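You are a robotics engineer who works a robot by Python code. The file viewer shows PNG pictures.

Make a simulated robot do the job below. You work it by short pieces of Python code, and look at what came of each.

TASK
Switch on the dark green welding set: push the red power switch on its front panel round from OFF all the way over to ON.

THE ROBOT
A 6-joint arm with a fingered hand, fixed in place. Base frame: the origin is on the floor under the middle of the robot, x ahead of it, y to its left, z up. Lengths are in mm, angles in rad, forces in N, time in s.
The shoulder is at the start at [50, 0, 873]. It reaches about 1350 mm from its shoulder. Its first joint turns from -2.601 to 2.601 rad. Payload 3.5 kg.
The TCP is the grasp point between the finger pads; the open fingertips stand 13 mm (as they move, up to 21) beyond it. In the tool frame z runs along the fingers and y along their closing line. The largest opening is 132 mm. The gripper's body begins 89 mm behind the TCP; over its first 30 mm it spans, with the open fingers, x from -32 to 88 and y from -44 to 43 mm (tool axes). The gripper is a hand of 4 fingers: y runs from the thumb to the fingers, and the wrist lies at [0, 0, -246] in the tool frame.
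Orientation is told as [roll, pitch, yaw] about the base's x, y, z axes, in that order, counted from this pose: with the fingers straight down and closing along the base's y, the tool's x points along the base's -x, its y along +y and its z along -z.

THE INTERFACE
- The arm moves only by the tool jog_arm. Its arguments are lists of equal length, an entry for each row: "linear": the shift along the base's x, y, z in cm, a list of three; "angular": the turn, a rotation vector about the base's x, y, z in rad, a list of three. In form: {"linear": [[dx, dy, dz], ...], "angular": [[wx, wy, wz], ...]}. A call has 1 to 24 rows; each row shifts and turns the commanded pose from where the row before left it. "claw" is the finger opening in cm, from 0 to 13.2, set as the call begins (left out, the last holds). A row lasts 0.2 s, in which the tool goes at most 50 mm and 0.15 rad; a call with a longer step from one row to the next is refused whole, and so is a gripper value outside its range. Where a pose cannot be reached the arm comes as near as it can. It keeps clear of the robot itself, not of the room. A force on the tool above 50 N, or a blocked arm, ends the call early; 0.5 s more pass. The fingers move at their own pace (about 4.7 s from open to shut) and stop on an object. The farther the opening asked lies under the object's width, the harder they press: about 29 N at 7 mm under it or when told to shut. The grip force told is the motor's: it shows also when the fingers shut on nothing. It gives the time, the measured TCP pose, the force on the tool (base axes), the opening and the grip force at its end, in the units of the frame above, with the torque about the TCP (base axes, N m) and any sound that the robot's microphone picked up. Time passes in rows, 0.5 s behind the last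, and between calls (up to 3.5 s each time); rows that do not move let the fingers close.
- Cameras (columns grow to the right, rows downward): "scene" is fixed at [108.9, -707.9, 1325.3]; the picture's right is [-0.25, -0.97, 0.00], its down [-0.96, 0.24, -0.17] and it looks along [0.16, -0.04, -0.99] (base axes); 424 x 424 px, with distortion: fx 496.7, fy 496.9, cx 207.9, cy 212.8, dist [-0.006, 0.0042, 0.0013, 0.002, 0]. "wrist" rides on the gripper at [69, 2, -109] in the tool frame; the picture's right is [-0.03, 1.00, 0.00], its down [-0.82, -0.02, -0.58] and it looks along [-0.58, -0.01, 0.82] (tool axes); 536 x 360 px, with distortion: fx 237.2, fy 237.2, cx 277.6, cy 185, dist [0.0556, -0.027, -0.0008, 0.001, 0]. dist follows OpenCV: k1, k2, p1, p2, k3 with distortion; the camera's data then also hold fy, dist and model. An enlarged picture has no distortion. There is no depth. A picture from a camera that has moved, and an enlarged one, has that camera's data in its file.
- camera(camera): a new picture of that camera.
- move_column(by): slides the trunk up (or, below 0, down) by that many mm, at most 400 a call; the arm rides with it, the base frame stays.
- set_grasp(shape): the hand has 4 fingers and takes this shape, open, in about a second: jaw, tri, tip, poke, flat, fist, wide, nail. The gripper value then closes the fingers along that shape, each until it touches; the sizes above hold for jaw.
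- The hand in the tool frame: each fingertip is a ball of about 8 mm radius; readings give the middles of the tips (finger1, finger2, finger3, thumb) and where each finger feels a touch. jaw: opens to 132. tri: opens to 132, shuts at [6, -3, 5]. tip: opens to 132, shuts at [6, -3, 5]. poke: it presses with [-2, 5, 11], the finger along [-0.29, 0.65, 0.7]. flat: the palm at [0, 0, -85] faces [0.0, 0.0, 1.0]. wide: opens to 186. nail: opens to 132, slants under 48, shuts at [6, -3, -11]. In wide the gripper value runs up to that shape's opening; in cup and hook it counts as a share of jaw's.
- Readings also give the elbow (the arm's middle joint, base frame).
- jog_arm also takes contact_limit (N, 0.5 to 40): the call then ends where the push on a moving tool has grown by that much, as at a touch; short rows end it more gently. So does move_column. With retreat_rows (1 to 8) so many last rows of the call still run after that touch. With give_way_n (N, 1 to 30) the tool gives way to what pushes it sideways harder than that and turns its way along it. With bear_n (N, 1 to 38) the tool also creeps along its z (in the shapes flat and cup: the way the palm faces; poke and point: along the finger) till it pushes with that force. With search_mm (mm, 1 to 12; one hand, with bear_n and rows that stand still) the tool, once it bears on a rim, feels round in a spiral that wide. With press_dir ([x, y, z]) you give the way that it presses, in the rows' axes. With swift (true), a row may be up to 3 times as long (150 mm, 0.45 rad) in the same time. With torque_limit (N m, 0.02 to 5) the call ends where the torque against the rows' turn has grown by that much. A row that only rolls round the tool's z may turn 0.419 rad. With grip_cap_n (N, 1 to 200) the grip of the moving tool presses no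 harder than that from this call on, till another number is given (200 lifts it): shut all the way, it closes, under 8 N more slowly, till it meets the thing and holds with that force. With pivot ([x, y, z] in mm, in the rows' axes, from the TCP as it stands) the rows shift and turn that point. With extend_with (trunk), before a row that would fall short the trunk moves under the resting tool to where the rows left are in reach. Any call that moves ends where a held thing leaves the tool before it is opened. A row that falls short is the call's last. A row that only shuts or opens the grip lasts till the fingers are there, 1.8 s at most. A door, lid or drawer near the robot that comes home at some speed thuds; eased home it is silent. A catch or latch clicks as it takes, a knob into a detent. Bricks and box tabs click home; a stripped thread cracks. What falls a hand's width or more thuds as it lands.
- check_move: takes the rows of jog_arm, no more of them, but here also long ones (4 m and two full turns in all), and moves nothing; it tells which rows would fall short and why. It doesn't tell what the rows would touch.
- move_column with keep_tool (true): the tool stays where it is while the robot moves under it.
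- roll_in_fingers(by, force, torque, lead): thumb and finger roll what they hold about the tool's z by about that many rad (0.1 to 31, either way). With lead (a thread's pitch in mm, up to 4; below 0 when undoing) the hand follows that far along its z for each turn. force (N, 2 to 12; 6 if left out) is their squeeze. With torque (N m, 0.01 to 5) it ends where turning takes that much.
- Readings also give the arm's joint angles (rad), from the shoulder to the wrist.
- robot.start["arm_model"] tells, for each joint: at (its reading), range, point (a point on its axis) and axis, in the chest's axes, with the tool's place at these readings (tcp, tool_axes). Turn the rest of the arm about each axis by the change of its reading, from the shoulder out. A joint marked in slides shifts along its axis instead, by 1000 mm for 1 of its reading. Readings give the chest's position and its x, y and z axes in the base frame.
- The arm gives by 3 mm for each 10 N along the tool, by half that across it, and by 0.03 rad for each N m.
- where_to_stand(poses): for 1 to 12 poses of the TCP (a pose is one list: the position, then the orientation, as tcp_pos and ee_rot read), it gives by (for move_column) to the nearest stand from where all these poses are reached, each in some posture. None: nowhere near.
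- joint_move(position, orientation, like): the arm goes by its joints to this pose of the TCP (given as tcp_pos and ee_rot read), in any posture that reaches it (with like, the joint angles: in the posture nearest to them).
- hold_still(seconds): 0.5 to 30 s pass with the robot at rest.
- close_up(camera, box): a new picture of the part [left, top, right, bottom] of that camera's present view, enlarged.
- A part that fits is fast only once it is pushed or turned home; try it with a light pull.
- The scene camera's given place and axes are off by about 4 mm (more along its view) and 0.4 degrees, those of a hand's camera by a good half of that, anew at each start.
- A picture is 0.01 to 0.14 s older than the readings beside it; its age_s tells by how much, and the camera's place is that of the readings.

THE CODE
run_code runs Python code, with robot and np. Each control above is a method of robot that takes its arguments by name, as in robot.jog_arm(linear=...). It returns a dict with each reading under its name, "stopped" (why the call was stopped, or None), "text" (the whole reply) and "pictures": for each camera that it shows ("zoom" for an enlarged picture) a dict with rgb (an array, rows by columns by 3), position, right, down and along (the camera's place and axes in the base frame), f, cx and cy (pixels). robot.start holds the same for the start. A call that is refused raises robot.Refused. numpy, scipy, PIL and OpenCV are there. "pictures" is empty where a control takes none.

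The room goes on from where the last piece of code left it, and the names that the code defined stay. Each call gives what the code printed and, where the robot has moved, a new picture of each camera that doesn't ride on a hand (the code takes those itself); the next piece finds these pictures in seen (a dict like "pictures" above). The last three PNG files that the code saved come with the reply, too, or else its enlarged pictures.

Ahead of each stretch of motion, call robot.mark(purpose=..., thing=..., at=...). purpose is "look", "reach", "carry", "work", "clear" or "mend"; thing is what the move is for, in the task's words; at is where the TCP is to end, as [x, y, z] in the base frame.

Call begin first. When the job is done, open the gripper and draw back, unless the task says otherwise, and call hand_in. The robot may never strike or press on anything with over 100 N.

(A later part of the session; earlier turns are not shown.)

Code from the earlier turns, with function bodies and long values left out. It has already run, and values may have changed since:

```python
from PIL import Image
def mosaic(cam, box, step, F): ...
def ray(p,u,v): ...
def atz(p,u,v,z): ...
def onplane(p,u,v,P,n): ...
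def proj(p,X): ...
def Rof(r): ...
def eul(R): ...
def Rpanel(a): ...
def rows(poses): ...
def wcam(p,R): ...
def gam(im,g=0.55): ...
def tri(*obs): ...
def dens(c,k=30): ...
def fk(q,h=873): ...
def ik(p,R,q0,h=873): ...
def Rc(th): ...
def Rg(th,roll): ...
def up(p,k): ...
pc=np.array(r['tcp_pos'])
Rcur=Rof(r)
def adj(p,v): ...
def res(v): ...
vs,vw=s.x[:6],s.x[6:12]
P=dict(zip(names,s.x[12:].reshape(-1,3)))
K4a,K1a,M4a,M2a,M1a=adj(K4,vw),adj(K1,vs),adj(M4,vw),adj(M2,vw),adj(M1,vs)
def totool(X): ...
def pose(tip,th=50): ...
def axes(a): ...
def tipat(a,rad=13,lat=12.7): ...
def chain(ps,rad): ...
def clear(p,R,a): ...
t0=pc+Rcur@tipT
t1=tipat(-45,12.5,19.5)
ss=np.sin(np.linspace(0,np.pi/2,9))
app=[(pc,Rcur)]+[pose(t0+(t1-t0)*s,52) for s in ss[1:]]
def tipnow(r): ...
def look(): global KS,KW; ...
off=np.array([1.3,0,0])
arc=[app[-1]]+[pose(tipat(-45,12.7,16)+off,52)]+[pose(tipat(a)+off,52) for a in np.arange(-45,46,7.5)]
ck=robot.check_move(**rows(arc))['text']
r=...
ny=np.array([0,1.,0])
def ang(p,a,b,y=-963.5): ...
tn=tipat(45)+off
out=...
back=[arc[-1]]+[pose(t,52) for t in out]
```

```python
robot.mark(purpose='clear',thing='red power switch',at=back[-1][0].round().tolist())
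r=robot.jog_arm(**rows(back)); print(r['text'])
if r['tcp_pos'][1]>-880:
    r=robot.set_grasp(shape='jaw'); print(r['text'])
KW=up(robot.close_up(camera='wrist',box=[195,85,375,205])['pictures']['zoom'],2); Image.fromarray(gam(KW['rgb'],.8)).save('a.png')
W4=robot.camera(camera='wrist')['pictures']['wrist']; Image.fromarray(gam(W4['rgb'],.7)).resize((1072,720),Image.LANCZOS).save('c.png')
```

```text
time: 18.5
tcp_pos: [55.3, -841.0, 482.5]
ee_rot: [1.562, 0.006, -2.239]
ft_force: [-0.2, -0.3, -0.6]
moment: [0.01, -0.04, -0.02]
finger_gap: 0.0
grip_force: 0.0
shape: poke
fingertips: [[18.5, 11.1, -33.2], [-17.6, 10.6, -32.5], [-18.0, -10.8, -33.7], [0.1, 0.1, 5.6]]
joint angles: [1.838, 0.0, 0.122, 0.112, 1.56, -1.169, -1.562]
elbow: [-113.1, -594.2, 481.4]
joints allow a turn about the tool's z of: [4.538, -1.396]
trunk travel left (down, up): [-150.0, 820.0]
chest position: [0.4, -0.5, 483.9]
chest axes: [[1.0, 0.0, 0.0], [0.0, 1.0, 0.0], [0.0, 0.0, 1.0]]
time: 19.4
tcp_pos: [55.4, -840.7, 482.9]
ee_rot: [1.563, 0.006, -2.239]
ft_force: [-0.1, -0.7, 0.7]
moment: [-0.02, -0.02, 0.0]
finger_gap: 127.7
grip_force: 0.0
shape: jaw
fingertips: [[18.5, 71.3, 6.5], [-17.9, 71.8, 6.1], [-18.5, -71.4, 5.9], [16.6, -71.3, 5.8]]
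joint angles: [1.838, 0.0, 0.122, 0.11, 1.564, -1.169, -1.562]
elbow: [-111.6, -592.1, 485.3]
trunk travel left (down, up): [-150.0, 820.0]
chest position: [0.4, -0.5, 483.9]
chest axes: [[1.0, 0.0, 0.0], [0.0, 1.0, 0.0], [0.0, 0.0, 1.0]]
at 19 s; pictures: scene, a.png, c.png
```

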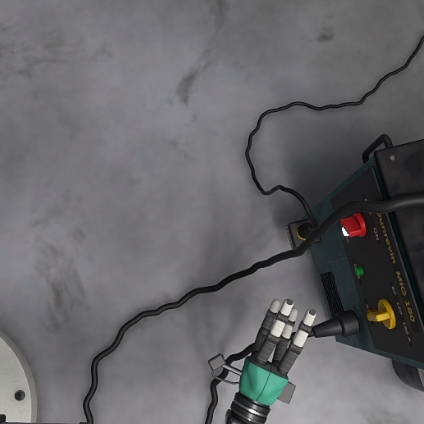

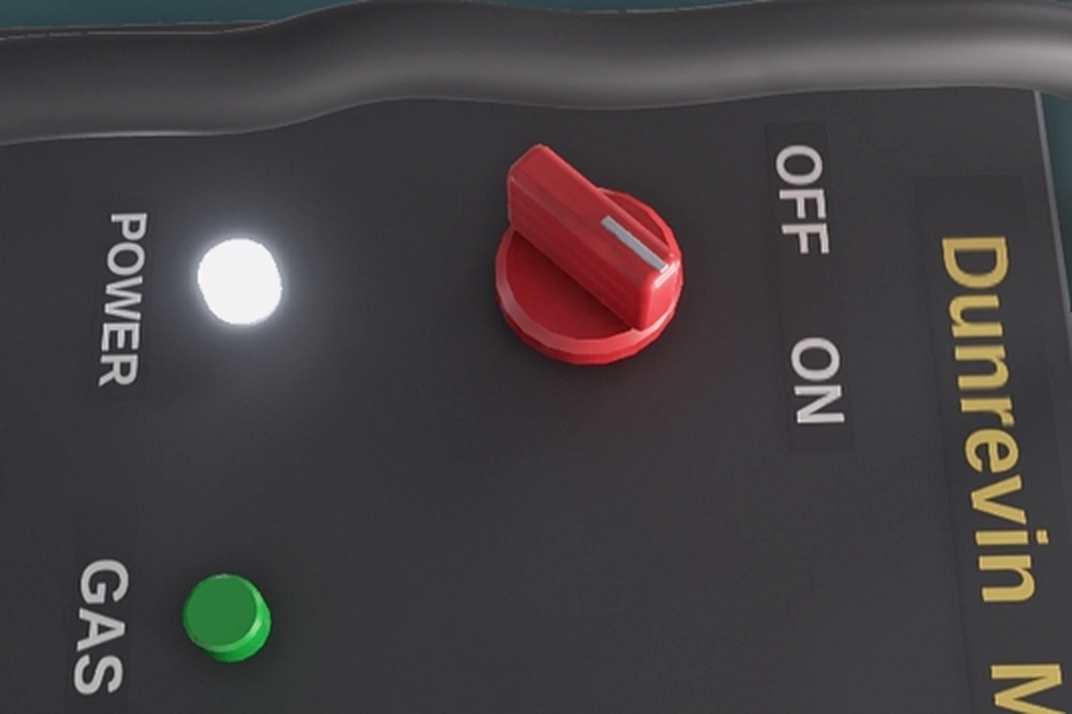

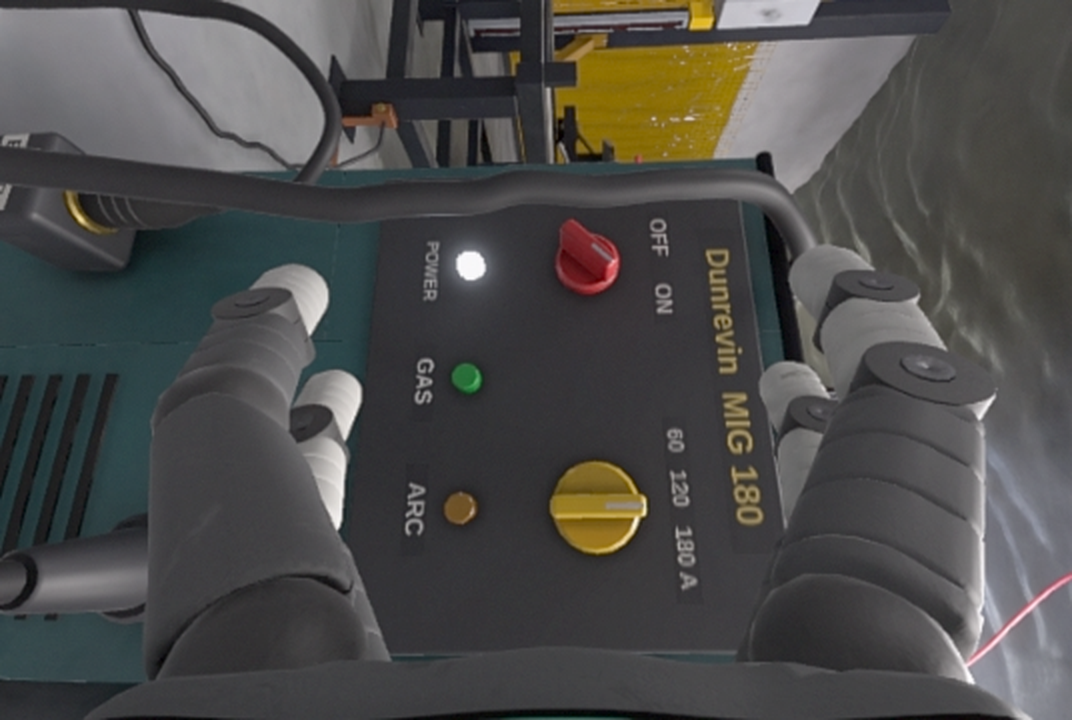

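```python
im=KW['rgb'].astype(int); m=(im[...,1]>105)&(im[...,2]>105)&(abs(im[...,0]-im[...,2])<35); m[:205]=0;m[273:]=0;m[:,:590]=0;m[:,680:]=0
v,u=np.nonzero(m); pa_=adj(KW,vw); X=np.array([onplane(pa_,a,b,np.array([0,-963,0]),ny) for a,b in zip(u,v)])
d=np.linalg.svd(X-X.mean(0))[2][0]; d*=np.sign(d[2]); print(len(X),np.degrees(np.arctan2(-d[0],d[2])))
```

```text
656 45.46026254512307
at 19 s; pictures: none, as the robot has not moved
```

Request:
hand_in()

```text
Handed in.
```

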